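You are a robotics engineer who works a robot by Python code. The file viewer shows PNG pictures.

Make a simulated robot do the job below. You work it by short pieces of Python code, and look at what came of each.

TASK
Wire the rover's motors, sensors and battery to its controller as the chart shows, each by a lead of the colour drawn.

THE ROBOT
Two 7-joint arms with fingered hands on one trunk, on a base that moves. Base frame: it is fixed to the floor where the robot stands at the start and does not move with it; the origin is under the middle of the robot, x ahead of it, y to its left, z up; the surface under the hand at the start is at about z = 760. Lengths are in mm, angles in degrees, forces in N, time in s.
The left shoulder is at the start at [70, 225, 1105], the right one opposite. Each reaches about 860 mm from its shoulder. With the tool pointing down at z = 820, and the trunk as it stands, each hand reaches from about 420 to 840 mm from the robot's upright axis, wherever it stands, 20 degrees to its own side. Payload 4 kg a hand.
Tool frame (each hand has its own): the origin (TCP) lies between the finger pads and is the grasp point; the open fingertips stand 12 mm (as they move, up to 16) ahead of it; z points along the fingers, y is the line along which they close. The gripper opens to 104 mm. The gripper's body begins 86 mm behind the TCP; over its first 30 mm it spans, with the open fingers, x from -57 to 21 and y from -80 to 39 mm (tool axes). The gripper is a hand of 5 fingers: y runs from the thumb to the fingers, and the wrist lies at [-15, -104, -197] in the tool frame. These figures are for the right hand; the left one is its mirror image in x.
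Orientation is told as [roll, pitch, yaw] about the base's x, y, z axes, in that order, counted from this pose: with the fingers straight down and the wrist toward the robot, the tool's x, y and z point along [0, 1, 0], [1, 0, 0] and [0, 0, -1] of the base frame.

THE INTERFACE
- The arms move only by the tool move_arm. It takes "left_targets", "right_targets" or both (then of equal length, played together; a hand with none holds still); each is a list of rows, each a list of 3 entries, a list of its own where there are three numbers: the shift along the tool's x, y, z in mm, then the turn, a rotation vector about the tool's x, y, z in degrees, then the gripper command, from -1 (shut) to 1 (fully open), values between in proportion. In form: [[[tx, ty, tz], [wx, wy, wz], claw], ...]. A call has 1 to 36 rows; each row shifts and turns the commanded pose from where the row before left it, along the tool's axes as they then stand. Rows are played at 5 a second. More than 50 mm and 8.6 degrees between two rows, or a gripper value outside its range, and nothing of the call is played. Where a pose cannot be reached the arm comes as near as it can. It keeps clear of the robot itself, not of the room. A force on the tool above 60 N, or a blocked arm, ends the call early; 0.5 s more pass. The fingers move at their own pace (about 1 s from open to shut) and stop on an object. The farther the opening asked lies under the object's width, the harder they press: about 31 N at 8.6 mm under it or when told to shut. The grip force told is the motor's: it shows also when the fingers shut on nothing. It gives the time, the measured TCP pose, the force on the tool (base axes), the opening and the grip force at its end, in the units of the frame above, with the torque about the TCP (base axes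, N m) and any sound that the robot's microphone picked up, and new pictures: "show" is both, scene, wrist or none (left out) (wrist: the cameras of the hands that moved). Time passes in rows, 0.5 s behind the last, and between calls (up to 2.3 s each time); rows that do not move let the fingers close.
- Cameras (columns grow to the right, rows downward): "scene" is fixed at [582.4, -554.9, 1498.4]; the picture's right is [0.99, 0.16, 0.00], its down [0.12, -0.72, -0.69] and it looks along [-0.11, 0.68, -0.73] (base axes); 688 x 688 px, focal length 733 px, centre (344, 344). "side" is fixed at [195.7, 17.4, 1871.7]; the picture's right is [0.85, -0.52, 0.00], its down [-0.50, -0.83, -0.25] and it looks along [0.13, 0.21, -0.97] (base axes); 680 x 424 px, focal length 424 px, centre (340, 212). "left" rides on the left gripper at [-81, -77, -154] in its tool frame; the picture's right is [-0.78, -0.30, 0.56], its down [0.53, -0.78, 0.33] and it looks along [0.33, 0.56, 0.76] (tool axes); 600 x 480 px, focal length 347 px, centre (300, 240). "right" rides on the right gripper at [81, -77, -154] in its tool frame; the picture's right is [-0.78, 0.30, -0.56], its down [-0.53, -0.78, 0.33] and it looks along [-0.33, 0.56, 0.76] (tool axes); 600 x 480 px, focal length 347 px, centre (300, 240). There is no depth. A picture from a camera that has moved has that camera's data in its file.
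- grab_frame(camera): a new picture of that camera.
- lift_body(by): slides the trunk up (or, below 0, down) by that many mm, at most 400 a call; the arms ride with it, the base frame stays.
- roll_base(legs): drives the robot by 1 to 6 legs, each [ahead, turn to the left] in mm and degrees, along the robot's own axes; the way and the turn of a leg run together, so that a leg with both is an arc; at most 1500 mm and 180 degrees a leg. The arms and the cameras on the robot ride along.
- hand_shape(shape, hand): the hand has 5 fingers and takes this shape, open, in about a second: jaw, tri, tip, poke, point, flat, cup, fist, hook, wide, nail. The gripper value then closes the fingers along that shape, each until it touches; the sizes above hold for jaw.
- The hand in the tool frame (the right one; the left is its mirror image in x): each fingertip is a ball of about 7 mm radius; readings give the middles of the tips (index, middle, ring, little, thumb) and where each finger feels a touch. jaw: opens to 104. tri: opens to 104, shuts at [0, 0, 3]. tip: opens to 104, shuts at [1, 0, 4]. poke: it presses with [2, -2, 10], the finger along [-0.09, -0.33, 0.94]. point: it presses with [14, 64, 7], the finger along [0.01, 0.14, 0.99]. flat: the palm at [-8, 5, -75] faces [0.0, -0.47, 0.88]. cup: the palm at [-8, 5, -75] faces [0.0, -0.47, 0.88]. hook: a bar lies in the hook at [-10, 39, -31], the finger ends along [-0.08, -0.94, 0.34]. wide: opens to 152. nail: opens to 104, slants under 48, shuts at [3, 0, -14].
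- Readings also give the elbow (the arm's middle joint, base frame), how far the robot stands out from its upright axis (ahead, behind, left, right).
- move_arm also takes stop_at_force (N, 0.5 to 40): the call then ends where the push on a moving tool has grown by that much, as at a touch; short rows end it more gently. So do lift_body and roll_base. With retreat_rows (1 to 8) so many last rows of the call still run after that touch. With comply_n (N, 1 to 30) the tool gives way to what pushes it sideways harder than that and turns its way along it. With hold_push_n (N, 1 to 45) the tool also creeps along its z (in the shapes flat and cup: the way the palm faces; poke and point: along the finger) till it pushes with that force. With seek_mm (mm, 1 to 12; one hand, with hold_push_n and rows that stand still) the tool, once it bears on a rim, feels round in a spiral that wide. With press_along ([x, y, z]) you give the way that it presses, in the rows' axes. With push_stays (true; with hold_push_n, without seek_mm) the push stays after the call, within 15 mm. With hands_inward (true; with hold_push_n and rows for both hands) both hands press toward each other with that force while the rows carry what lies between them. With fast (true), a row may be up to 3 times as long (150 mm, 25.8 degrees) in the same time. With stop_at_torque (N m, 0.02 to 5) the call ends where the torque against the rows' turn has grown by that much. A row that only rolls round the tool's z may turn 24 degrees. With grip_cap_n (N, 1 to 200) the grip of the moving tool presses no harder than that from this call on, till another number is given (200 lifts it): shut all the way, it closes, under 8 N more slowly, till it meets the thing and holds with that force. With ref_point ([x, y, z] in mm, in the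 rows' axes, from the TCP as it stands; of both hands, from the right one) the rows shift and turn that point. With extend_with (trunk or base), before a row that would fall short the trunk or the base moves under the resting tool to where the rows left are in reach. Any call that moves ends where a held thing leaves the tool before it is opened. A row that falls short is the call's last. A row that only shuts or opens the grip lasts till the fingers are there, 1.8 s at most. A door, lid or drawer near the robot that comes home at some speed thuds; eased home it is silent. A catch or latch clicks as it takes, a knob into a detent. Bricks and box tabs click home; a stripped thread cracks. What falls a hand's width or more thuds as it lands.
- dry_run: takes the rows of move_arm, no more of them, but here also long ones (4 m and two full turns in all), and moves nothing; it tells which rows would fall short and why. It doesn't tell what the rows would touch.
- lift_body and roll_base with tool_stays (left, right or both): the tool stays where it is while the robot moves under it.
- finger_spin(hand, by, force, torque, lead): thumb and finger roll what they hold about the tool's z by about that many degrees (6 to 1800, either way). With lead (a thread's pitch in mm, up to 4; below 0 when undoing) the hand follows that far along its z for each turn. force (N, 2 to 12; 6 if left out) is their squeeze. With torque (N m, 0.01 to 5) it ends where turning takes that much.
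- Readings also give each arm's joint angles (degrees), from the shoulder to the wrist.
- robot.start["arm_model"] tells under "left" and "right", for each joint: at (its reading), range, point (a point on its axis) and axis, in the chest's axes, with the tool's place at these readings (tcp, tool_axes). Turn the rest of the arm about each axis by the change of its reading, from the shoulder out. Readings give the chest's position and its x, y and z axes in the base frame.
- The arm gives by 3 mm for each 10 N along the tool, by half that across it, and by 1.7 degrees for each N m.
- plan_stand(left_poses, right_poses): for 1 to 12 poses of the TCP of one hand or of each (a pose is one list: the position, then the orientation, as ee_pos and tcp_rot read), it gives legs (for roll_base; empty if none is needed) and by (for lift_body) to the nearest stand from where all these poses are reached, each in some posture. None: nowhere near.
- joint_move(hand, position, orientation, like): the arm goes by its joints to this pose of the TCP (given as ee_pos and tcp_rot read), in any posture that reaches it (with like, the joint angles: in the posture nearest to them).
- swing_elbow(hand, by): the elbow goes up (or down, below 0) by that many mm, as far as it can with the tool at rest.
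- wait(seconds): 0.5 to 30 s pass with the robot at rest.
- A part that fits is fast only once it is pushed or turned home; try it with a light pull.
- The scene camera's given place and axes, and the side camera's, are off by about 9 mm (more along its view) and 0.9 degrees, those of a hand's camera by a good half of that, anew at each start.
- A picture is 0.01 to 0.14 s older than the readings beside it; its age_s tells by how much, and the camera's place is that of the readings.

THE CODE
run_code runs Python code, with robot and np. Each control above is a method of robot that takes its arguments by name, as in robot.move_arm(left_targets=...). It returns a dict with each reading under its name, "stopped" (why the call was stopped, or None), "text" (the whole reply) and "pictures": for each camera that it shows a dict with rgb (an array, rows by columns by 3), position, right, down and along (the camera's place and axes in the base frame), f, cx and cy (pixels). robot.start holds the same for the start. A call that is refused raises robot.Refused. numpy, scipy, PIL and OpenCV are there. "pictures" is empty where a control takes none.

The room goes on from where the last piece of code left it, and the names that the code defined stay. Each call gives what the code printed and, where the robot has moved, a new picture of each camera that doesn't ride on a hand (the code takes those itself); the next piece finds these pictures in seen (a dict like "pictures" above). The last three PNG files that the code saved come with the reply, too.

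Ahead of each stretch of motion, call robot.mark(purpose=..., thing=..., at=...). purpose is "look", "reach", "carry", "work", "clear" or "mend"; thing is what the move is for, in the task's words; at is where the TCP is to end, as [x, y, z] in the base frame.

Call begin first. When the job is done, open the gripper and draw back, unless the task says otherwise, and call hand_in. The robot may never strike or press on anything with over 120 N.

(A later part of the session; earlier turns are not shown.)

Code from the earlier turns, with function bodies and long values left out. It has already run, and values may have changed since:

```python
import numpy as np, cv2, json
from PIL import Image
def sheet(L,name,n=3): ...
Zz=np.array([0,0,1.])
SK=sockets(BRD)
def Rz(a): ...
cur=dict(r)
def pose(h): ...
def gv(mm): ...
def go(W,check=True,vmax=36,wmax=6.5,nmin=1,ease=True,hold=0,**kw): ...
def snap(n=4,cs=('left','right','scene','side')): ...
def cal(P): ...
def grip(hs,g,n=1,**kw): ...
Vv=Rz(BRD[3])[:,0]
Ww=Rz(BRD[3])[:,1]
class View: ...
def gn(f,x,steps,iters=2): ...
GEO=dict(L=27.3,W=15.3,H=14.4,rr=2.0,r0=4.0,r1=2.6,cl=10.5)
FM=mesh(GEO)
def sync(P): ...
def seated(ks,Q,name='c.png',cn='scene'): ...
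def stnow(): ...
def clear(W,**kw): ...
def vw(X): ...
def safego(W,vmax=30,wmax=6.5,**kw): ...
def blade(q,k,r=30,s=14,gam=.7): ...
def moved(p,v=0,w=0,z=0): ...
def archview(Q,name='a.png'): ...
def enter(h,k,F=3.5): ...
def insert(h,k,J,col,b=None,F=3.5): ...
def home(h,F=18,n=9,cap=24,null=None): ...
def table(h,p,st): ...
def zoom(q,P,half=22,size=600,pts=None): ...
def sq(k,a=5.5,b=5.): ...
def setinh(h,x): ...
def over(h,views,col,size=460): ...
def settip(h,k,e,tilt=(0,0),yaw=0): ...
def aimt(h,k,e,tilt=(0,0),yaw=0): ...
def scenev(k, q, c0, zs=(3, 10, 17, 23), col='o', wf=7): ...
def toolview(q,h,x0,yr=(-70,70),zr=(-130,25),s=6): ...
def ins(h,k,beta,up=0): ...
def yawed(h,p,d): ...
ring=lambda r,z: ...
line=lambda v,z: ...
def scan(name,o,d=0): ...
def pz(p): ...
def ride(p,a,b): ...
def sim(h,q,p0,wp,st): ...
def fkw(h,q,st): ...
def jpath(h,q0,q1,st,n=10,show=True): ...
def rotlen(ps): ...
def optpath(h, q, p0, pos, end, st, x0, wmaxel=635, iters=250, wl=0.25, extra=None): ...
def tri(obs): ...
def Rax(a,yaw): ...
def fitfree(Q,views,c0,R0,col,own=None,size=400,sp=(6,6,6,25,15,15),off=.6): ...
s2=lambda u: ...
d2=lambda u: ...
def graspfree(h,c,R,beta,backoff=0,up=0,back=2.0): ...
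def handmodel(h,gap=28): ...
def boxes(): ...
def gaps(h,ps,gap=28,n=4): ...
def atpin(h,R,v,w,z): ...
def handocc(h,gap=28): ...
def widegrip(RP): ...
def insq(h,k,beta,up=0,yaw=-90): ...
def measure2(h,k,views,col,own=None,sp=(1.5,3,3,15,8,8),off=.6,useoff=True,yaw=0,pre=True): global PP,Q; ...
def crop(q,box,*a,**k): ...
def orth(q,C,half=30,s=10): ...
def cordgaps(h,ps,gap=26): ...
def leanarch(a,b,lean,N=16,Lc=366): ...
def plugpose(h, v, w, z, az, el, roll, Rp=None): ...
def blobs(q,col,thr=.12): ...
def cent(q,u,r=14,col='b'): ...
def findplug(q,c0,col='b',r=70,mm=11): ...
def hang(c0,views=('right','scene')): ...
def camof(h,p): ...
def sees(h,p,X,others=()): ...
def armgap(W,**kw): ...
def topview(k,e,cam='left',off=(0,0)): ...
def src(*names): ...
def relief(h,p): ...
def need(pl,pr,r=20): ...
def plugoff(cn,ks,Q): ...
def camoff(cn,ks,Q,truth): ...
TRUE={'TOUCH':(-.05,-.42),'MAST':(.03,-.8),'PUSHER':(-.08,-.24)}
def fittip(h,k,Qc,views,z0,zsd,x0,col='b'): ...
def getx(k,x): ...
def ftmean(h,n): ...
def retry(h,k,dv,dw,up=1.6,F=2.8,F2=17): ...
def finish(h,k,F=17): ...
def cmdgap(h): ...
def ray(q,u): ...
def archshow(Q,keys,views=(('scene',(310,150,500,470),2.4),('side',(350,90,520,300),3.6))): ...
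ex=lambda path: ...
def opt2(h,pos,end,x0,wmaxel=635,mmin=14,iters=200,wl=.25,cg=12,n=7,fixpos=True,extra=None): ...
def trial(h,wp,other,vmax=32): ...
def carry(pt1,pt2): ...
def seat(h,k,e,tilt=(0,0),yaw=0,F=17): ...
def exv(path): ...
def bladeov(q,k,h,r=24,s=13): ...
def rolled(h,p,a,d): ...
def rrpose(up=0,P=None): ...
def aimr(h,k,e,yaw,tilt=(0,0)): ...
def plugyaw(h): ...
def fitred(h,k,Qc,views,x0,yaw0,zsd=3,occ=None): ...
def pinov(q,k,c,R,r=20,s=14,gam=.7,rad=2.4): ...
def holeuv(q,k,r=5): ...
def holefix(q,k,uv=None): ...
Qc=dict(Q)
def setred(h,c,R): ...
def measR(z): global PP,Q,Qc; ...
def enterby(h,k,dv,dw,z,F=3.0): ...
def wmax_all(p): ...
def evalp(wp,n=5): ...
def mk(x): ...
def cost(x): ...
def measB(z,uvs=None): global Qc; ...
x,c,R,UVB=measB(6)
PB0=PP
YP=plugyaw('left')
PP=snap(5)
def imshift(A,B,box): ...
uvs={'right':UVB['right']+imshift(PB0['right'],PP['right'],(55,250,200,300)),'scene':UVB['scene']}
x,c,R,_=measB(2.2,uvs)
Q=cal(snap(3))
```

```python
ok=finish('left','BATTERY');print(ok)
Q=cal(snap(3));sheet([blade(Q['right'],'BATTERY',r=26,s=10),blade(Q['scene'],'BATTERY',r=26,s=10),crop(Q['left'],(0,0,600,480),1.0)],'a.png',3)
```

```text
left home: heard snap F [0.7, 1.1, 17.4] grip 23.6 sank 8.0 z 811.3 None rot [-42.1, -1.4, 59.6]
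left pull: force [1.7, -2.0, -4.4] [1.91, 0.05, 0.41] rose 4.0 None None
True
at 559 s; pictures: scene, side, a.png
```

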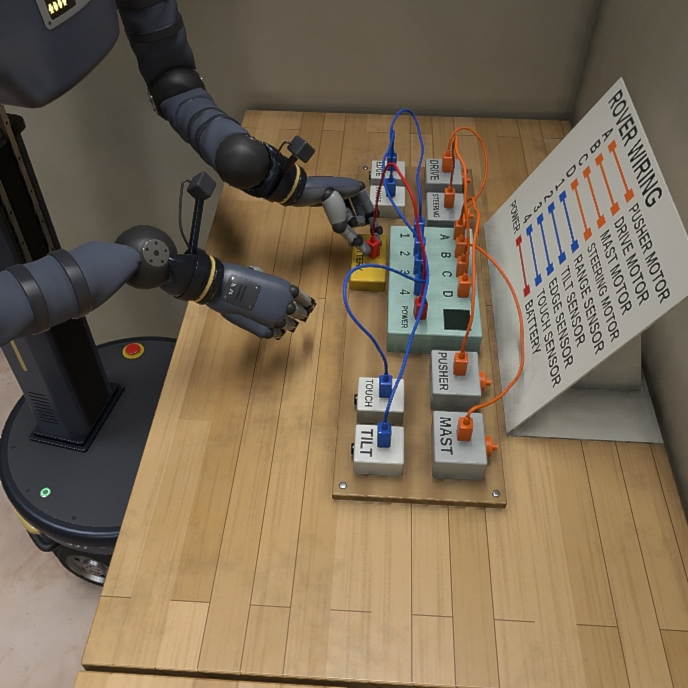

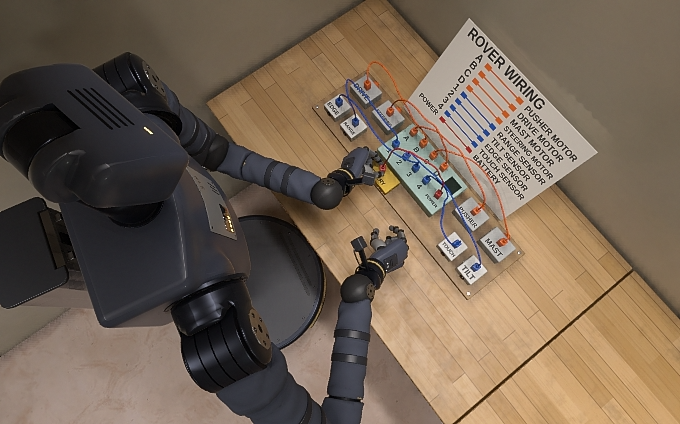

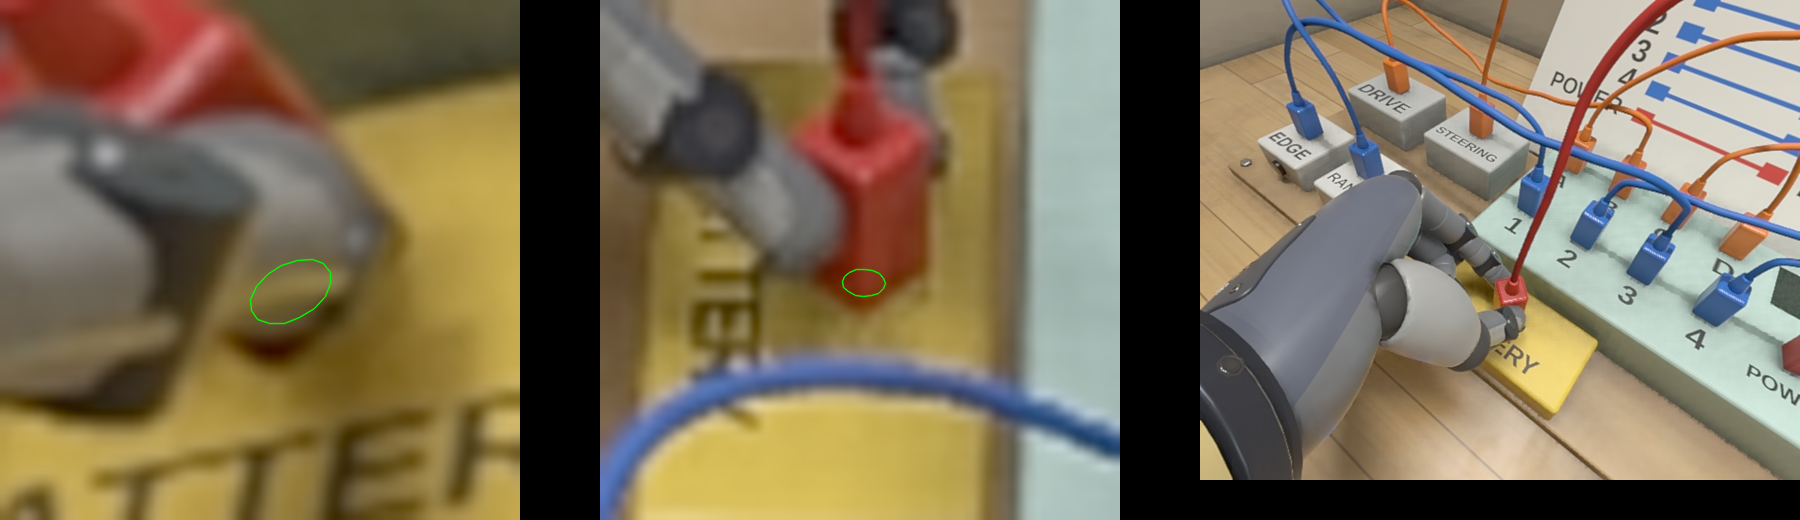

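```python
import inspect
st=stnow();p0=pose('left');q0=np.array(cur['left_joint angles'])
wp=[moved(p0,-15,11,12),moved(p0,-45,30,35),moved(p0,-75,42,65)]
print([wmax_all(w) for w in wp])
try:
    o,w,r=evalp(wp);print(w.round(),r.round())
except Exception as e: print('err',e)
print(p0[1][:,2]@Vv,p0[1][:,2]@Ww,p0[1][2,2])
pr=pose('right');print(vw(pr[0]),pr[1][:,2]@Vv,pr[1][:,2]@Ww,pr[1][2,2])
Q=cal(snap(3))
sheet([Q['left']['rgb'],Q['right']['rgb']],'a.png',2)
Image.fromarray(np.clip(Q['scene']['rgb'],0,255).astype(np.uint8)).resize((1376,1376),Image.BICUBIC).save('b.png')
```

```text
[566, 583, 589]
[512. 514. 517. 519. 521. 525. 529. 532. 536. 540. 542. 543. 545. 547.
 548.] [260. 261. 261. 262. 262. 263. 264. 265. 266. 268. 268. 268. 268. 268.
 268.]
0.5434027017880243 -0.37027661464292194 -0.7533981233969547
[420, 114, 823] 0.2926230410801259 0.6046379022023874 -0.7408000830516391
at 559 s; pictures: a.png, b.png
```

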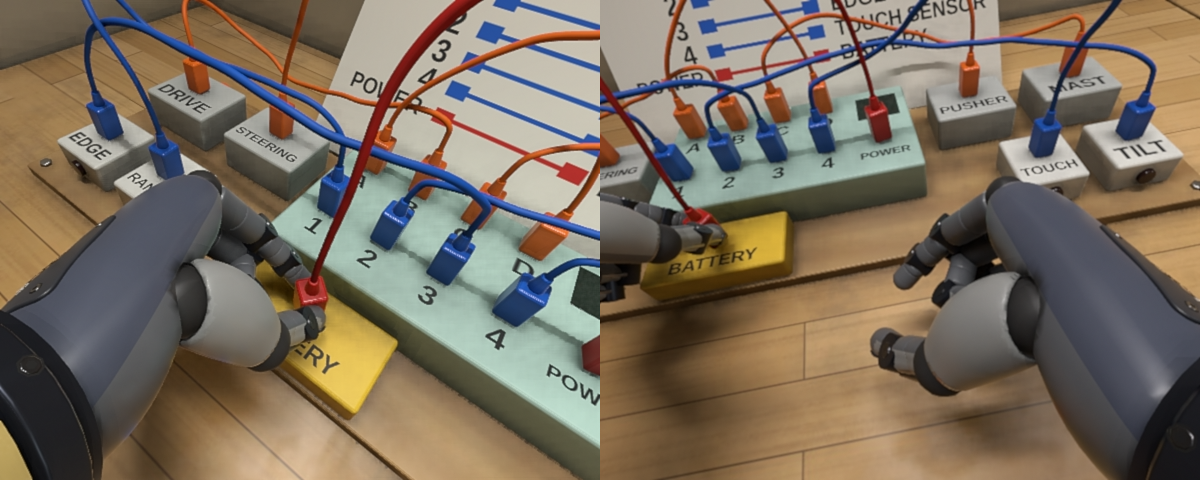

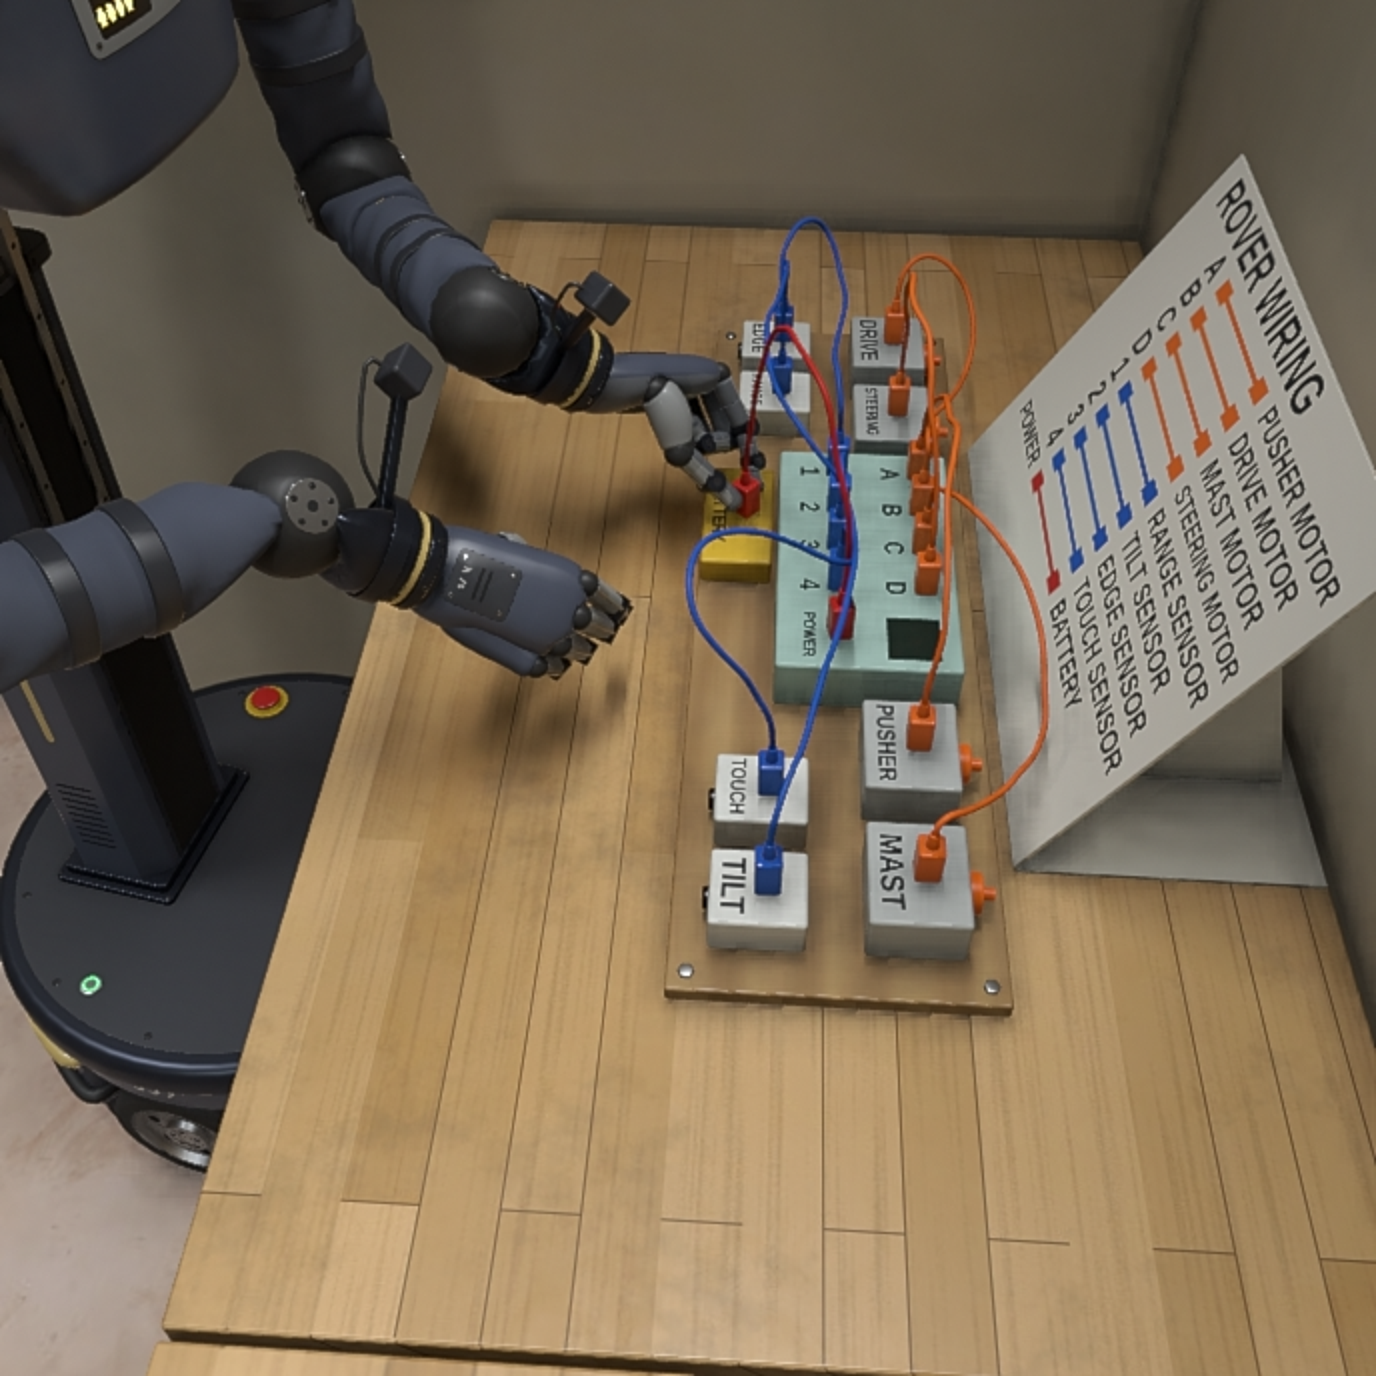

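```python
wp=[moved(p0,-15,11,12),moved(p0,-45,30,35)]
robot.mark(purpose='clear',thing='red lead plug in the battery',at=wp[-1][0].round().tolist())
r=grip(['left'],gv(22))
W={'left':wp}
print(clear(W,vmax=14))
r=go(W,vmax=14,stop_at_force=2.5)
Q=cal(snap(2))
sheet([Q['left']['rgb'],Q['right']['rgb']],'a.png',2)
```

```text
t 560.8 stopped None {"left joints allow a turn about the tool's z of": [360.0, -20.0], 'robot x, y, heading': [-10.3, 309.9, -5.6], 'chest position': [-10.3, 309.8, 1232.5], 'stops so far': 1}
  left [490.3, 296.5, 815.6] [-41.1, -1.4, 59.8] F [-1.2, -0.4, 0.2] gap 24.3 0.0 q [7, 3, -48, 100, -44, -85, 125] el [138, 525, 906] {'left_mean force': [0.05, -0.11, -0.74]}
  right [406.6, 152.5, 822.4] [42.3, 0.2, -20.7] F [0.5, 0.0, -0.3] gap 22.1 0.1 q [8, 52, -52, 121, -3, -39, 107] el [58, -173, 1017] {'right_mean force': [0.04, 0.03, 0.0]}
7 rows; cam-cam 141 wr-wr 228 cam-other 147 pin-pin [165, 165, 166, 168, 170, 172, 173] 173
   left cam zmin 994 wall gap hand 381 elbow 134 margin 24 q end [1, 7, -50, 114, -46, -91, 121] el [155, 539, 904]
True
t 563.7 stopped None {"left joints allow a turn about the tool's z of": [200.0, -30.0], 'robot x, y, heading': [-10.3, 309.9, -5.6], 'chest position': [-10.4, 309.8, 1232.0], 'stops so far': 1}
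  left [442.4, 323.4, 851.6] [-41.2, -1.2, 59.7] F [0.6, -0.1, -0.5] gap 23.5 0.0 q [1, 8, -50, 115, -46, -91, 121] el [108, 554, 907] {}
  right [405.6, 152.1, 824.5] [42.3, 0.2, -20.7] F [0.5, -0.6, -1.0] gap 22.1 0.1 q [8, 52, -52, 121, -3, -39, 107] el [58, -173, 1017] {}
at 564 s; pictures: scene, side, a.png
```

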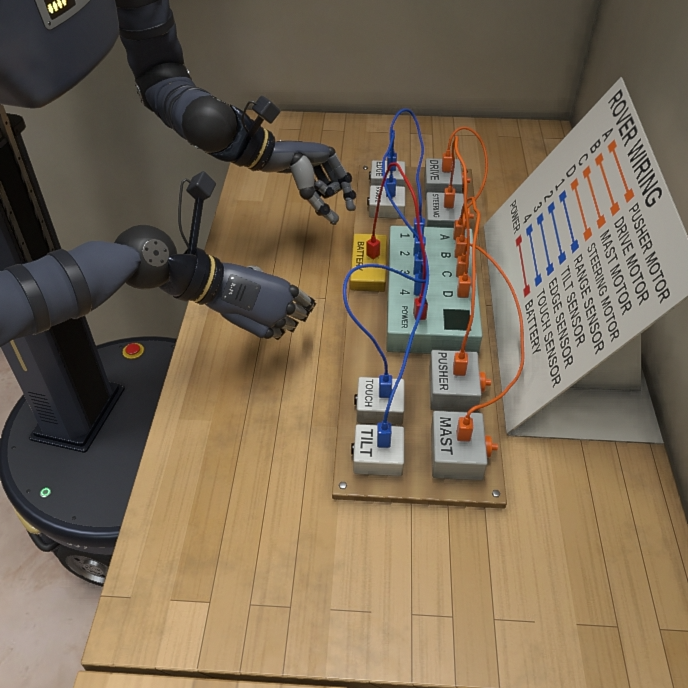

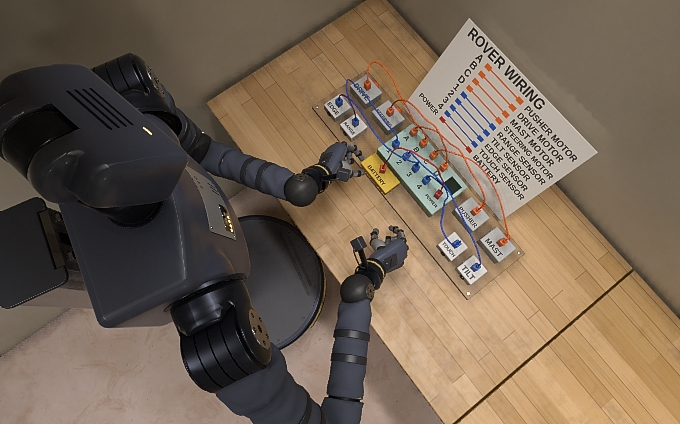

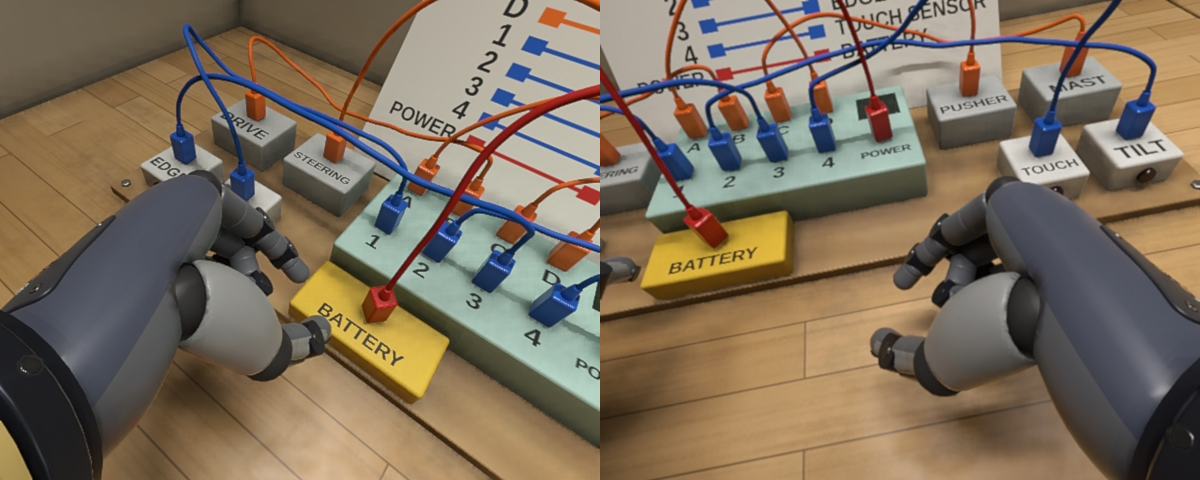

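```python
Q=cal(snap(6))
try:
    seated(['A','B','C','D','s1','s2','s3','s4','POWER','BATTERY','PUSHER','MAST','STEERING','DRIVE','RANGE','EDGE','TOUCH','TILT'],Q,'c.png')
except Exception as e: print('err',repr(e))
def up(q,box,s):
    im=Image.fromarray(np.clip(q['rgb'],0,255).astype(np.uint8)).crop(box);return im.resize((im.width*s,im.height*s),Image.LANCZOS)
up(Q['side'],(300,10,600,310),5).save('a.png')
a1=np.array(up(Q['left'],(100,0,600,400),3));a2=np.array(up(Q['right'],(0,0,600,310),3))
sheet([a1,a2],'b.png',1)
```

```text
A gap under body -0.4, v 0.1
B gap under body 0.0, v 0.0
C gap under body 0.0, v 0.0
D gap under body 0.4, v -0.3
s1 gap under body 0.5, v -0.5
s2 gap under body -0.5, v 0.3
s3 gap under body 0.0, v 0.0
s4 gap under body 0.2, v 0.5
POWER gap under body 1.1, v 0.0
BATTERY gap under body 0.2, v -0.2
PUSHER gap under body -0.3, v -0.1
MAST gap under body -1.1, v 0.1
STEERING gap under body 0.4, v -0.3
DRIVE gap under body 0.2, v 0.2
RANGE gap under body -0.4, v -0.3
EDGE gap under body -0.1, v 0.0
TOUCH gap under body -0.6, v -0.0
TILT gap under body 0.1, v -0.0
at 564 s; pictures: c.png, a.png
```

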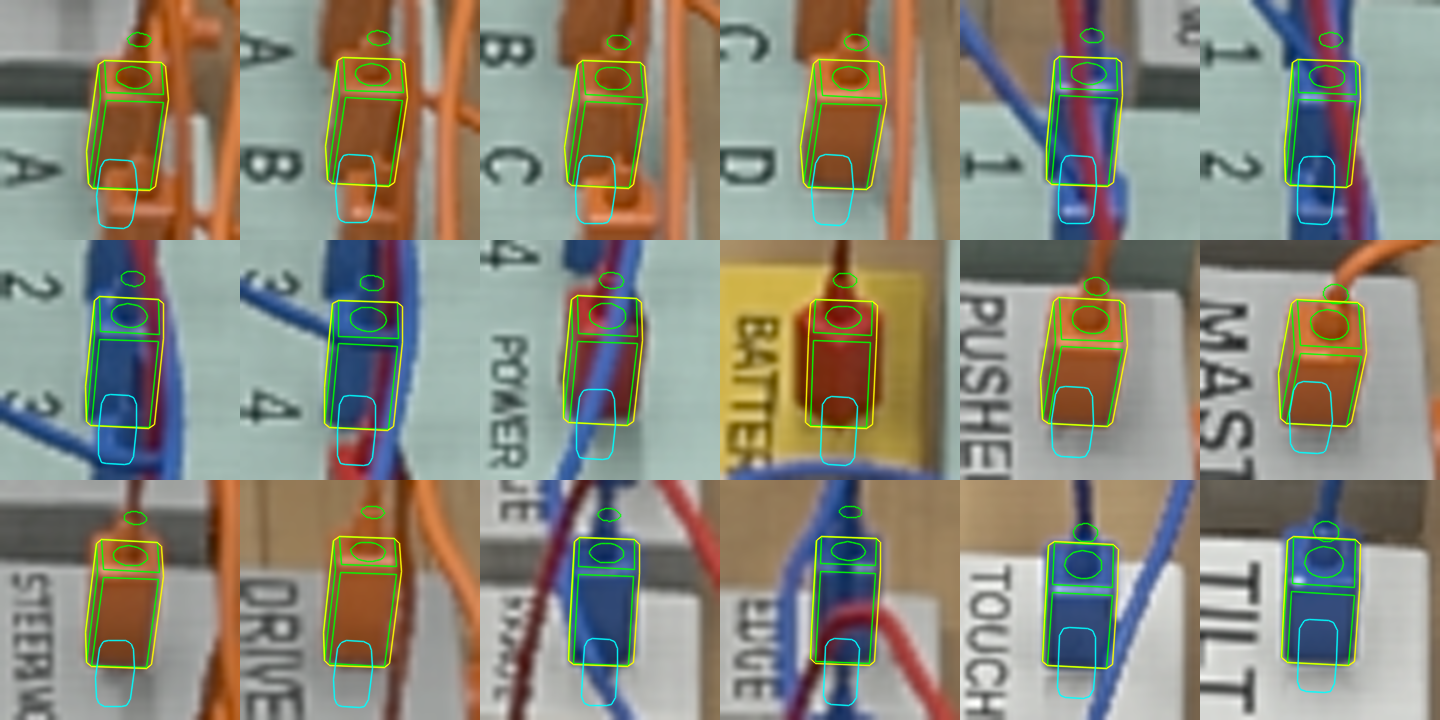

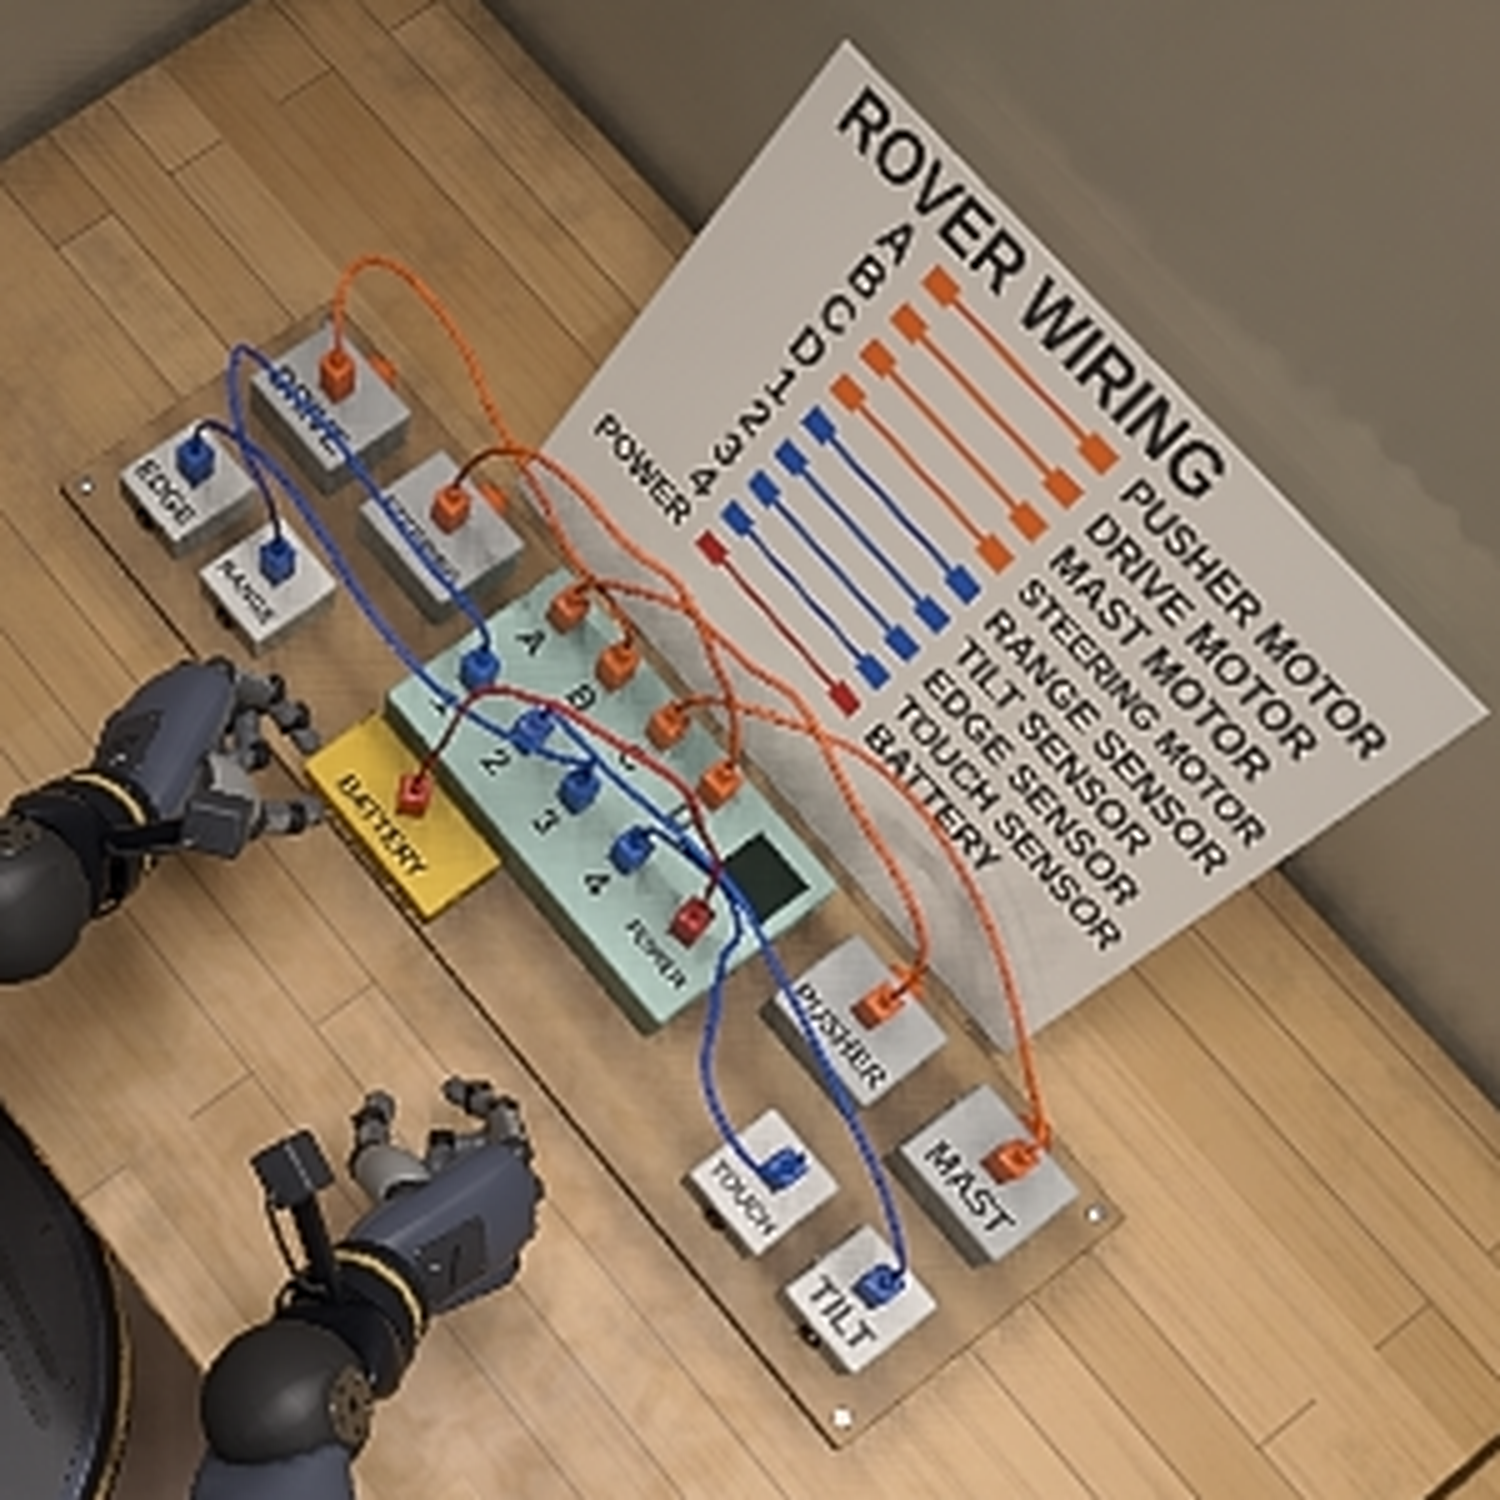

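```python
st=stnow();p0=pose('left');q0=np.array(cur['left_joint angles']);pr=pose('right')
wl=[moved(p0,-20,10,28)+(gv(40),),moved(p0,-38,20,75)+(1.0,)]
wr=[moved(pr,-6,-15,35)+(gv(40),),moved(pr,-15,-45,95)+(1.0,)]
print([wmax_all(w[:2]) for w in wl])
o,w,r=evalp([x[:2] for x in wl]);print(w.round(),r.round())
W={'left':wl,'right':wr}
print(clear(W,vmax=22))
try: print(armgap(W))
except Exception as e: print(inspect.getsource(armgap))
```

```text
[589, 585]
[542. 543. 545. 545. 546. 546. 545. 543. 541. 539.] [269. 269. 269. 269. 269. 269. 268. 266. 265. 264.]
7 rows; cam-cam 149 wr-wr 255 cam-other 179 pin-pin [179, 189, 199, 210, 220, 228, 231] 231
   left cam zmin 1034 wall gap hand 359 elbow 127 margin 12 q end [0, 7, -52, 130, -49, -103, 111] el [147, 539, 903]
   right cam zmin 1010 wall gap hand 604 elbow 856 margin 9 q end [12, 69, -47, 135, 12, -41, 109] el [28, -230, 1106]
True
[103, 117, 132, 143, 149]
at 564 s; pictures: scene, side
```

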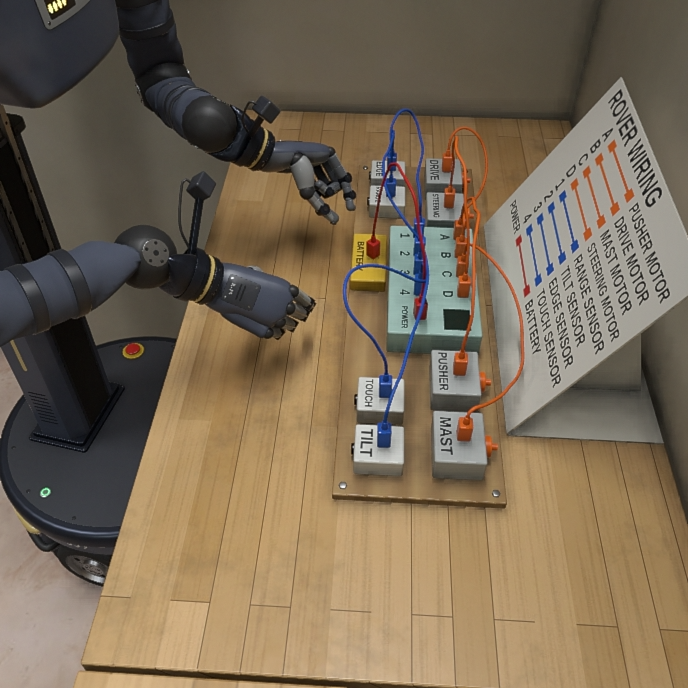

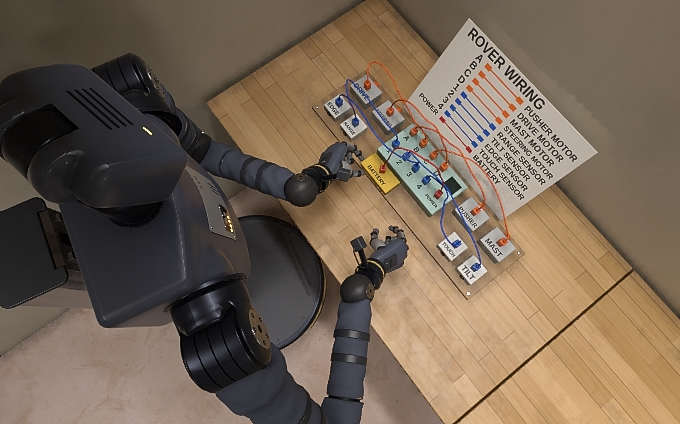

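```python
wr=[moved(pr,-10,-10,25)+(gv(40),),moved(pr,-25,-28,65)+(1.0,)]
W={'left':wl,'right':wr}
robot.mark(purpose='clear',thing='wired rover',at=wl[-1][0].round().tolist())
r=safego(W,vmax=20,stop_at_force=4)
Q=cal(snap(4))
seated(['A','B','C','D','s1','s2','s3','s4','POWER','BATTERY','PUSHER','MAST','STEERING','DRIVE','RANGE','EDGE','TOUCH','TILT'],Q,'c.png')
sheet([np.array(up(Q['left'],(0,0,600,480),1)),np.array(up(Q['right'],(0,0,600,480),1))],'a.png',2)
```

```text
6 rows; cam-cam 149 wr-wr 255 cam-other 178 pin-pin [179, 188, 198, 208, 215, 219] 219
   left cam zmin 1034 wall gap hand 359 elbow 127 margin 12 q end [0, 7, -52, 130, -49, -103, 111] el [147, 539, 903]
   right cam zmin 1008 wall gap hand 603 elbow 855 margin 11 q end [8, 64, -48, 133, 4, -42, 110] el [23, -217, 1079]
t 567.6 stopped None {"left joints allow a turn about the tool's z of": [200.0, -30.0], "right joints allow a turn about the tool's z of": [110.0, -330.0], 'robot x, y, heading': [-10.3, 309.9, -5.6], 'chest position': [-10.5, 309.7, 1232.8], 'stops so far': 1}
  left [402.0, 339.8, 927.7] [-41.2, -1.2, 59.8] F [-0.2, -0.3, 0.0] gap 100.1 0.0 q [0, 7, -52, 130, -50, -103, 110] el [93, 545, 902] {}
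  right [382.7, 120.6, 889.7] [42.3, 0.1, -20.7] F [0.3, 0.4, 0.4] gap 98.1 0.2 q [6, 64, -47, 133, 4, -41, 110] el [42, -212, 1077] {}
A gap under body -0.5, v 0.2
B gap under body 0.0, v 0.0
C gap under body 0.0, v 0.0
D gap under body 0.3, v -0.2
s1 gap under body 0.5, v -0.6
s2 gap under body -0.6, v 0.3
s3 gap under body 0.0, v 0.0
s4 gap under body 0.2, v 0.5
POWER gap under body 1.4, v 0.0
BATTERY gap under body 0.2, v -0.2
PUSHER gap under body -0.3, v -0.1
MAST gap under body -1.1, v 0.2
STEERING gap under body 0.4, v -0.3
DRIVE gap under body 0.1, v 0.2
RANGE gap under body -0.4, v -0.3
EDGE gap under body -0.1, v 0.0
TOUCH gap under body -0.6, v -0.0
TILT gap under body 0.0, v -0.0
at 568 s; pictures: scene, side, c.png, a.png
```

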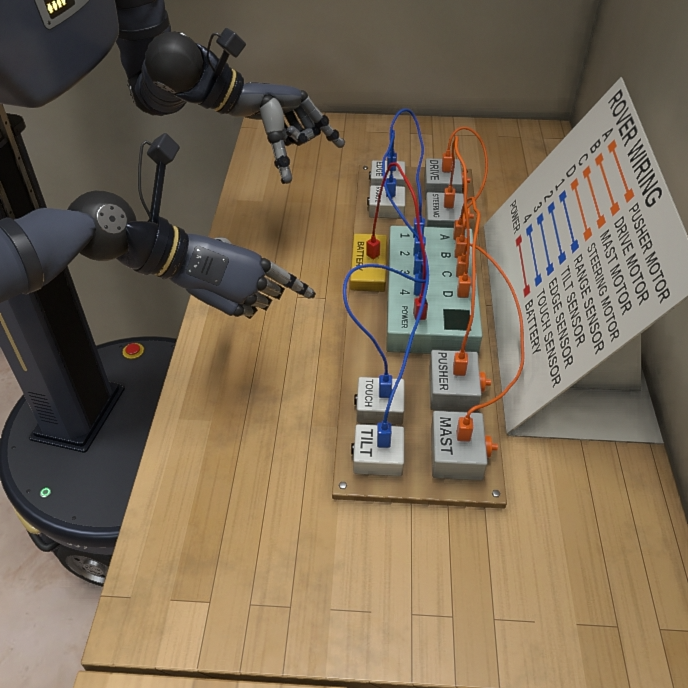

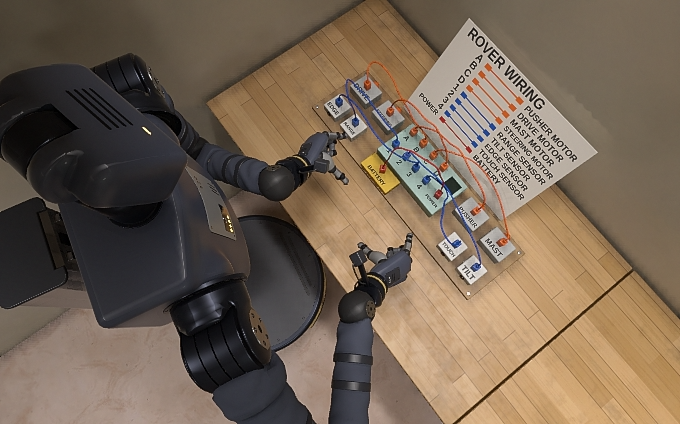

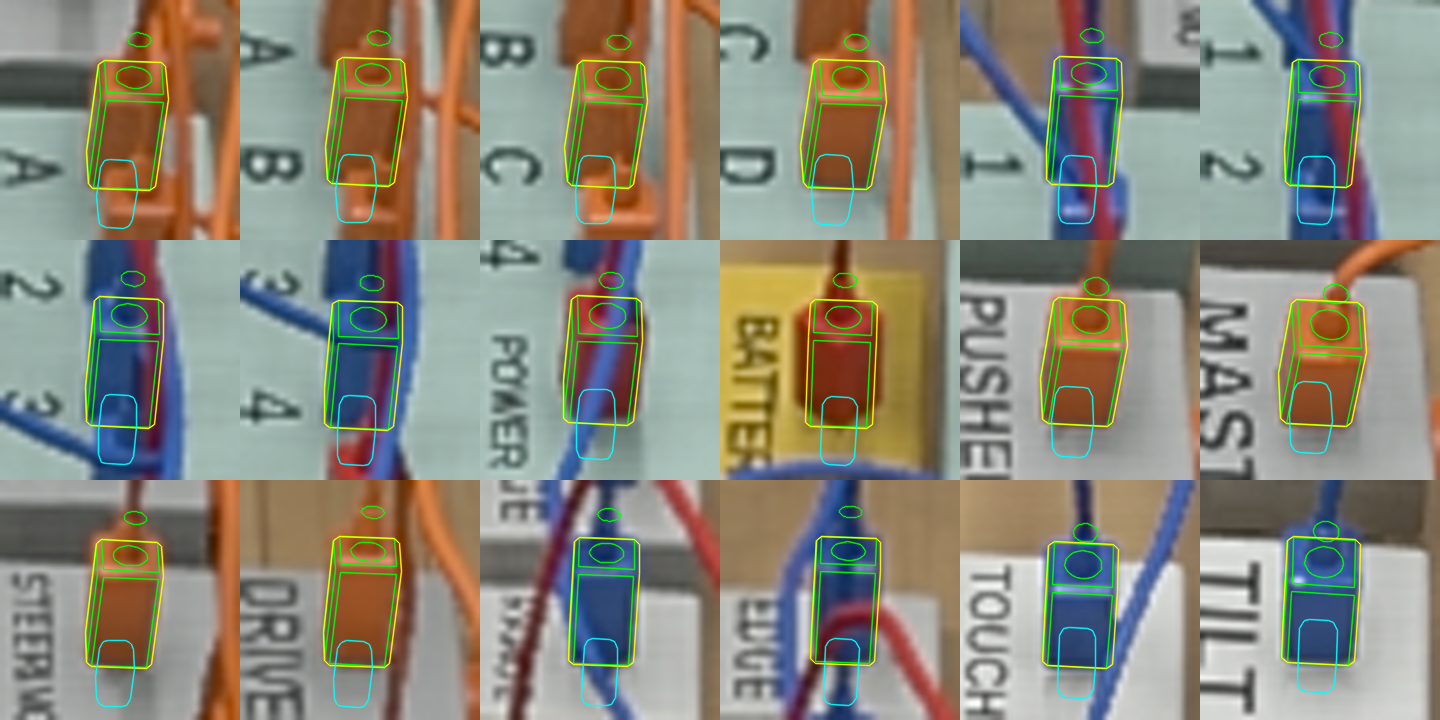

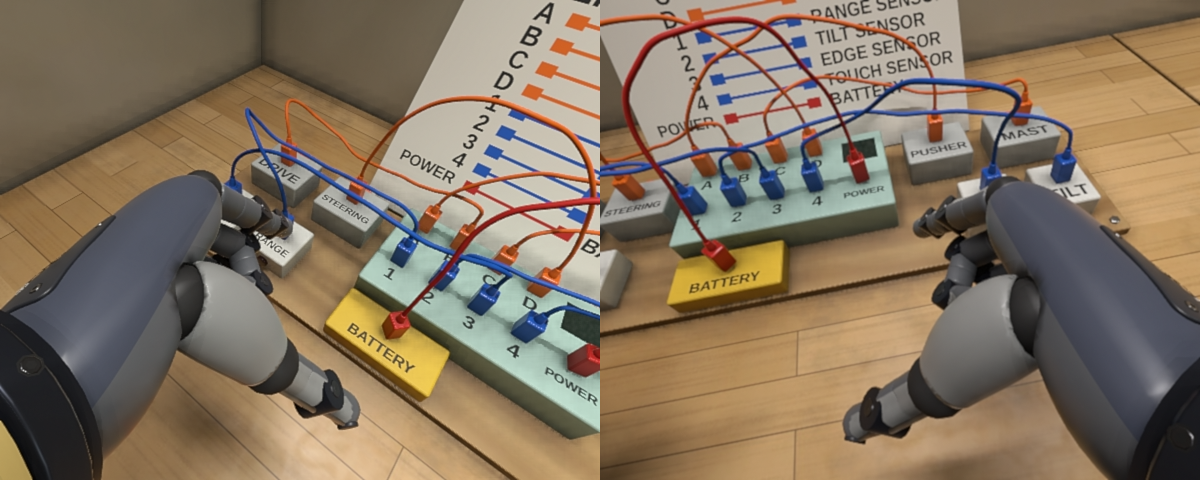

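```python
Q=cal(snap(6))
Rb=np.stack([-Zz,Vv,np.cross(-Zz,Vv)],1)
ims=[]
for k,cns in (('POWER',('right','scene')),('POWER',('right',)),('BATTERY',('right','left','scene')),('D',('right',)),('PUSHER',('right',))):
    best=None
    for y0 in ((-40,-20,20,40,55) if k in('POWER','BATTERY') else (0,)):
        c=lambda x:SK[k]+Zz*(13.65+x[0]);Rf=lambda x:Rz(x[1])@Rb
        x=np.array([0.,y0]);V_=[View(Q[cn],cn,c(x),'o') for cn in cns]
        try:
            for i in range(3):
                for v in V_: v.prep(c(x),Rf(x),FM,GEO,2.5)
                f=lambda x:np.concatenate([v.res(c(x),Rf(x),FM)/50 for v in V_])
                x,sd,_=gn(f,x,np.array([.3,2.]),2)
            e=np.mean(f(x)**2)
            if best is None or e<best[0]: best=(e,x.copy(),[v.show(c(x),Rf(x),FM,300) for v in V_])
        except Exception as ex: print('err',repr(ex));break
    if best: print(k,cns,'gap %.1f yaw %.0f'%tuple(best[1]),round(best[0],3));ims+=best[2]
if ims: sheet(ims,'c.png',4)
up(Q['right'],(60,120,300,290),6).save('a.png')
```

```text
POWER ('right', 'scene') gap 0.7 yaw 11 0.023
POWER ('right',) gap -0.1 yaw 90 0.018
BATTERY ('right', 'left', 'scene') gap 0.1 yaw 49 0.019
D ('right',) gap -0.2 yaw 1 0.025
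PUSHER ('right',) gap 0.2 yaw 0 0.021
at 568 s; pictures: c.png, a.png
```

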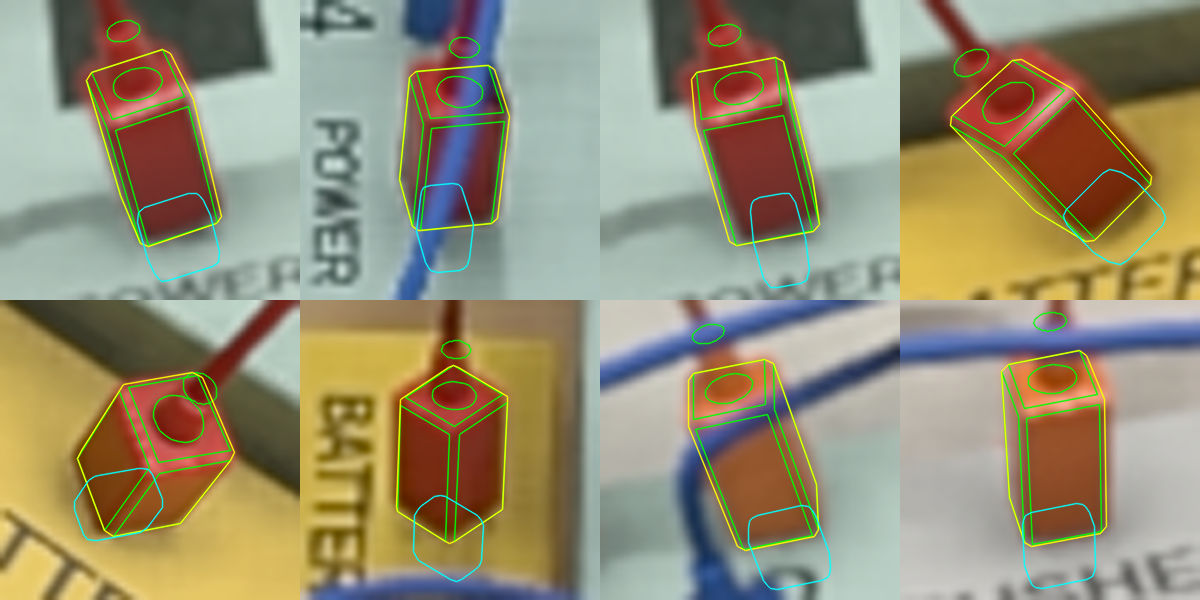

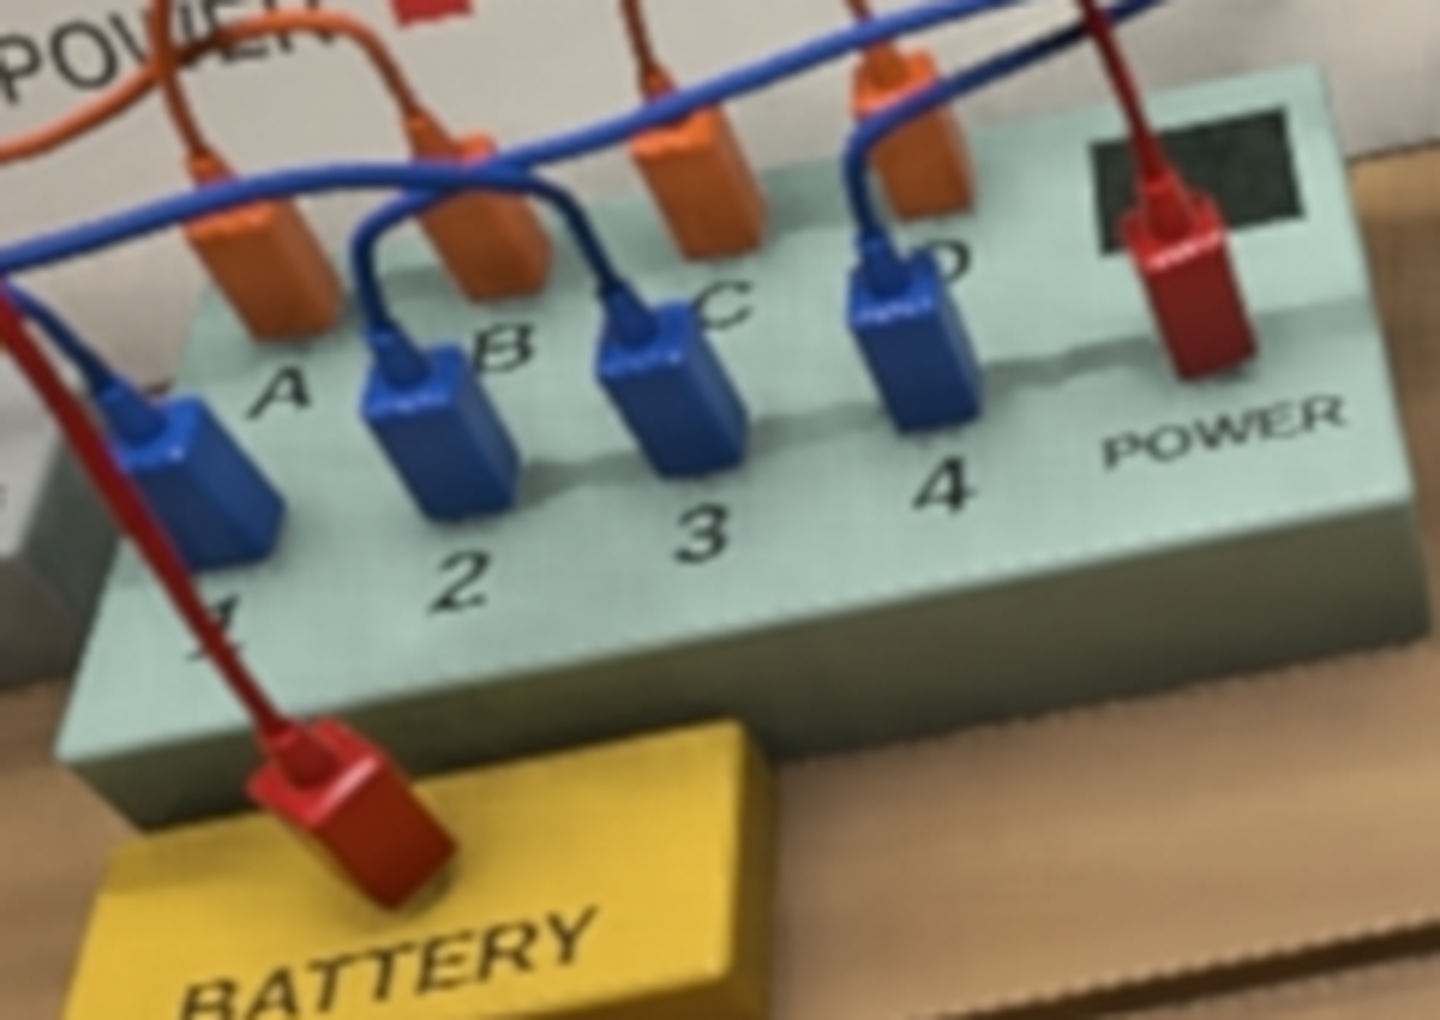

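Request:
hand_in()

```text
Handed in.
```

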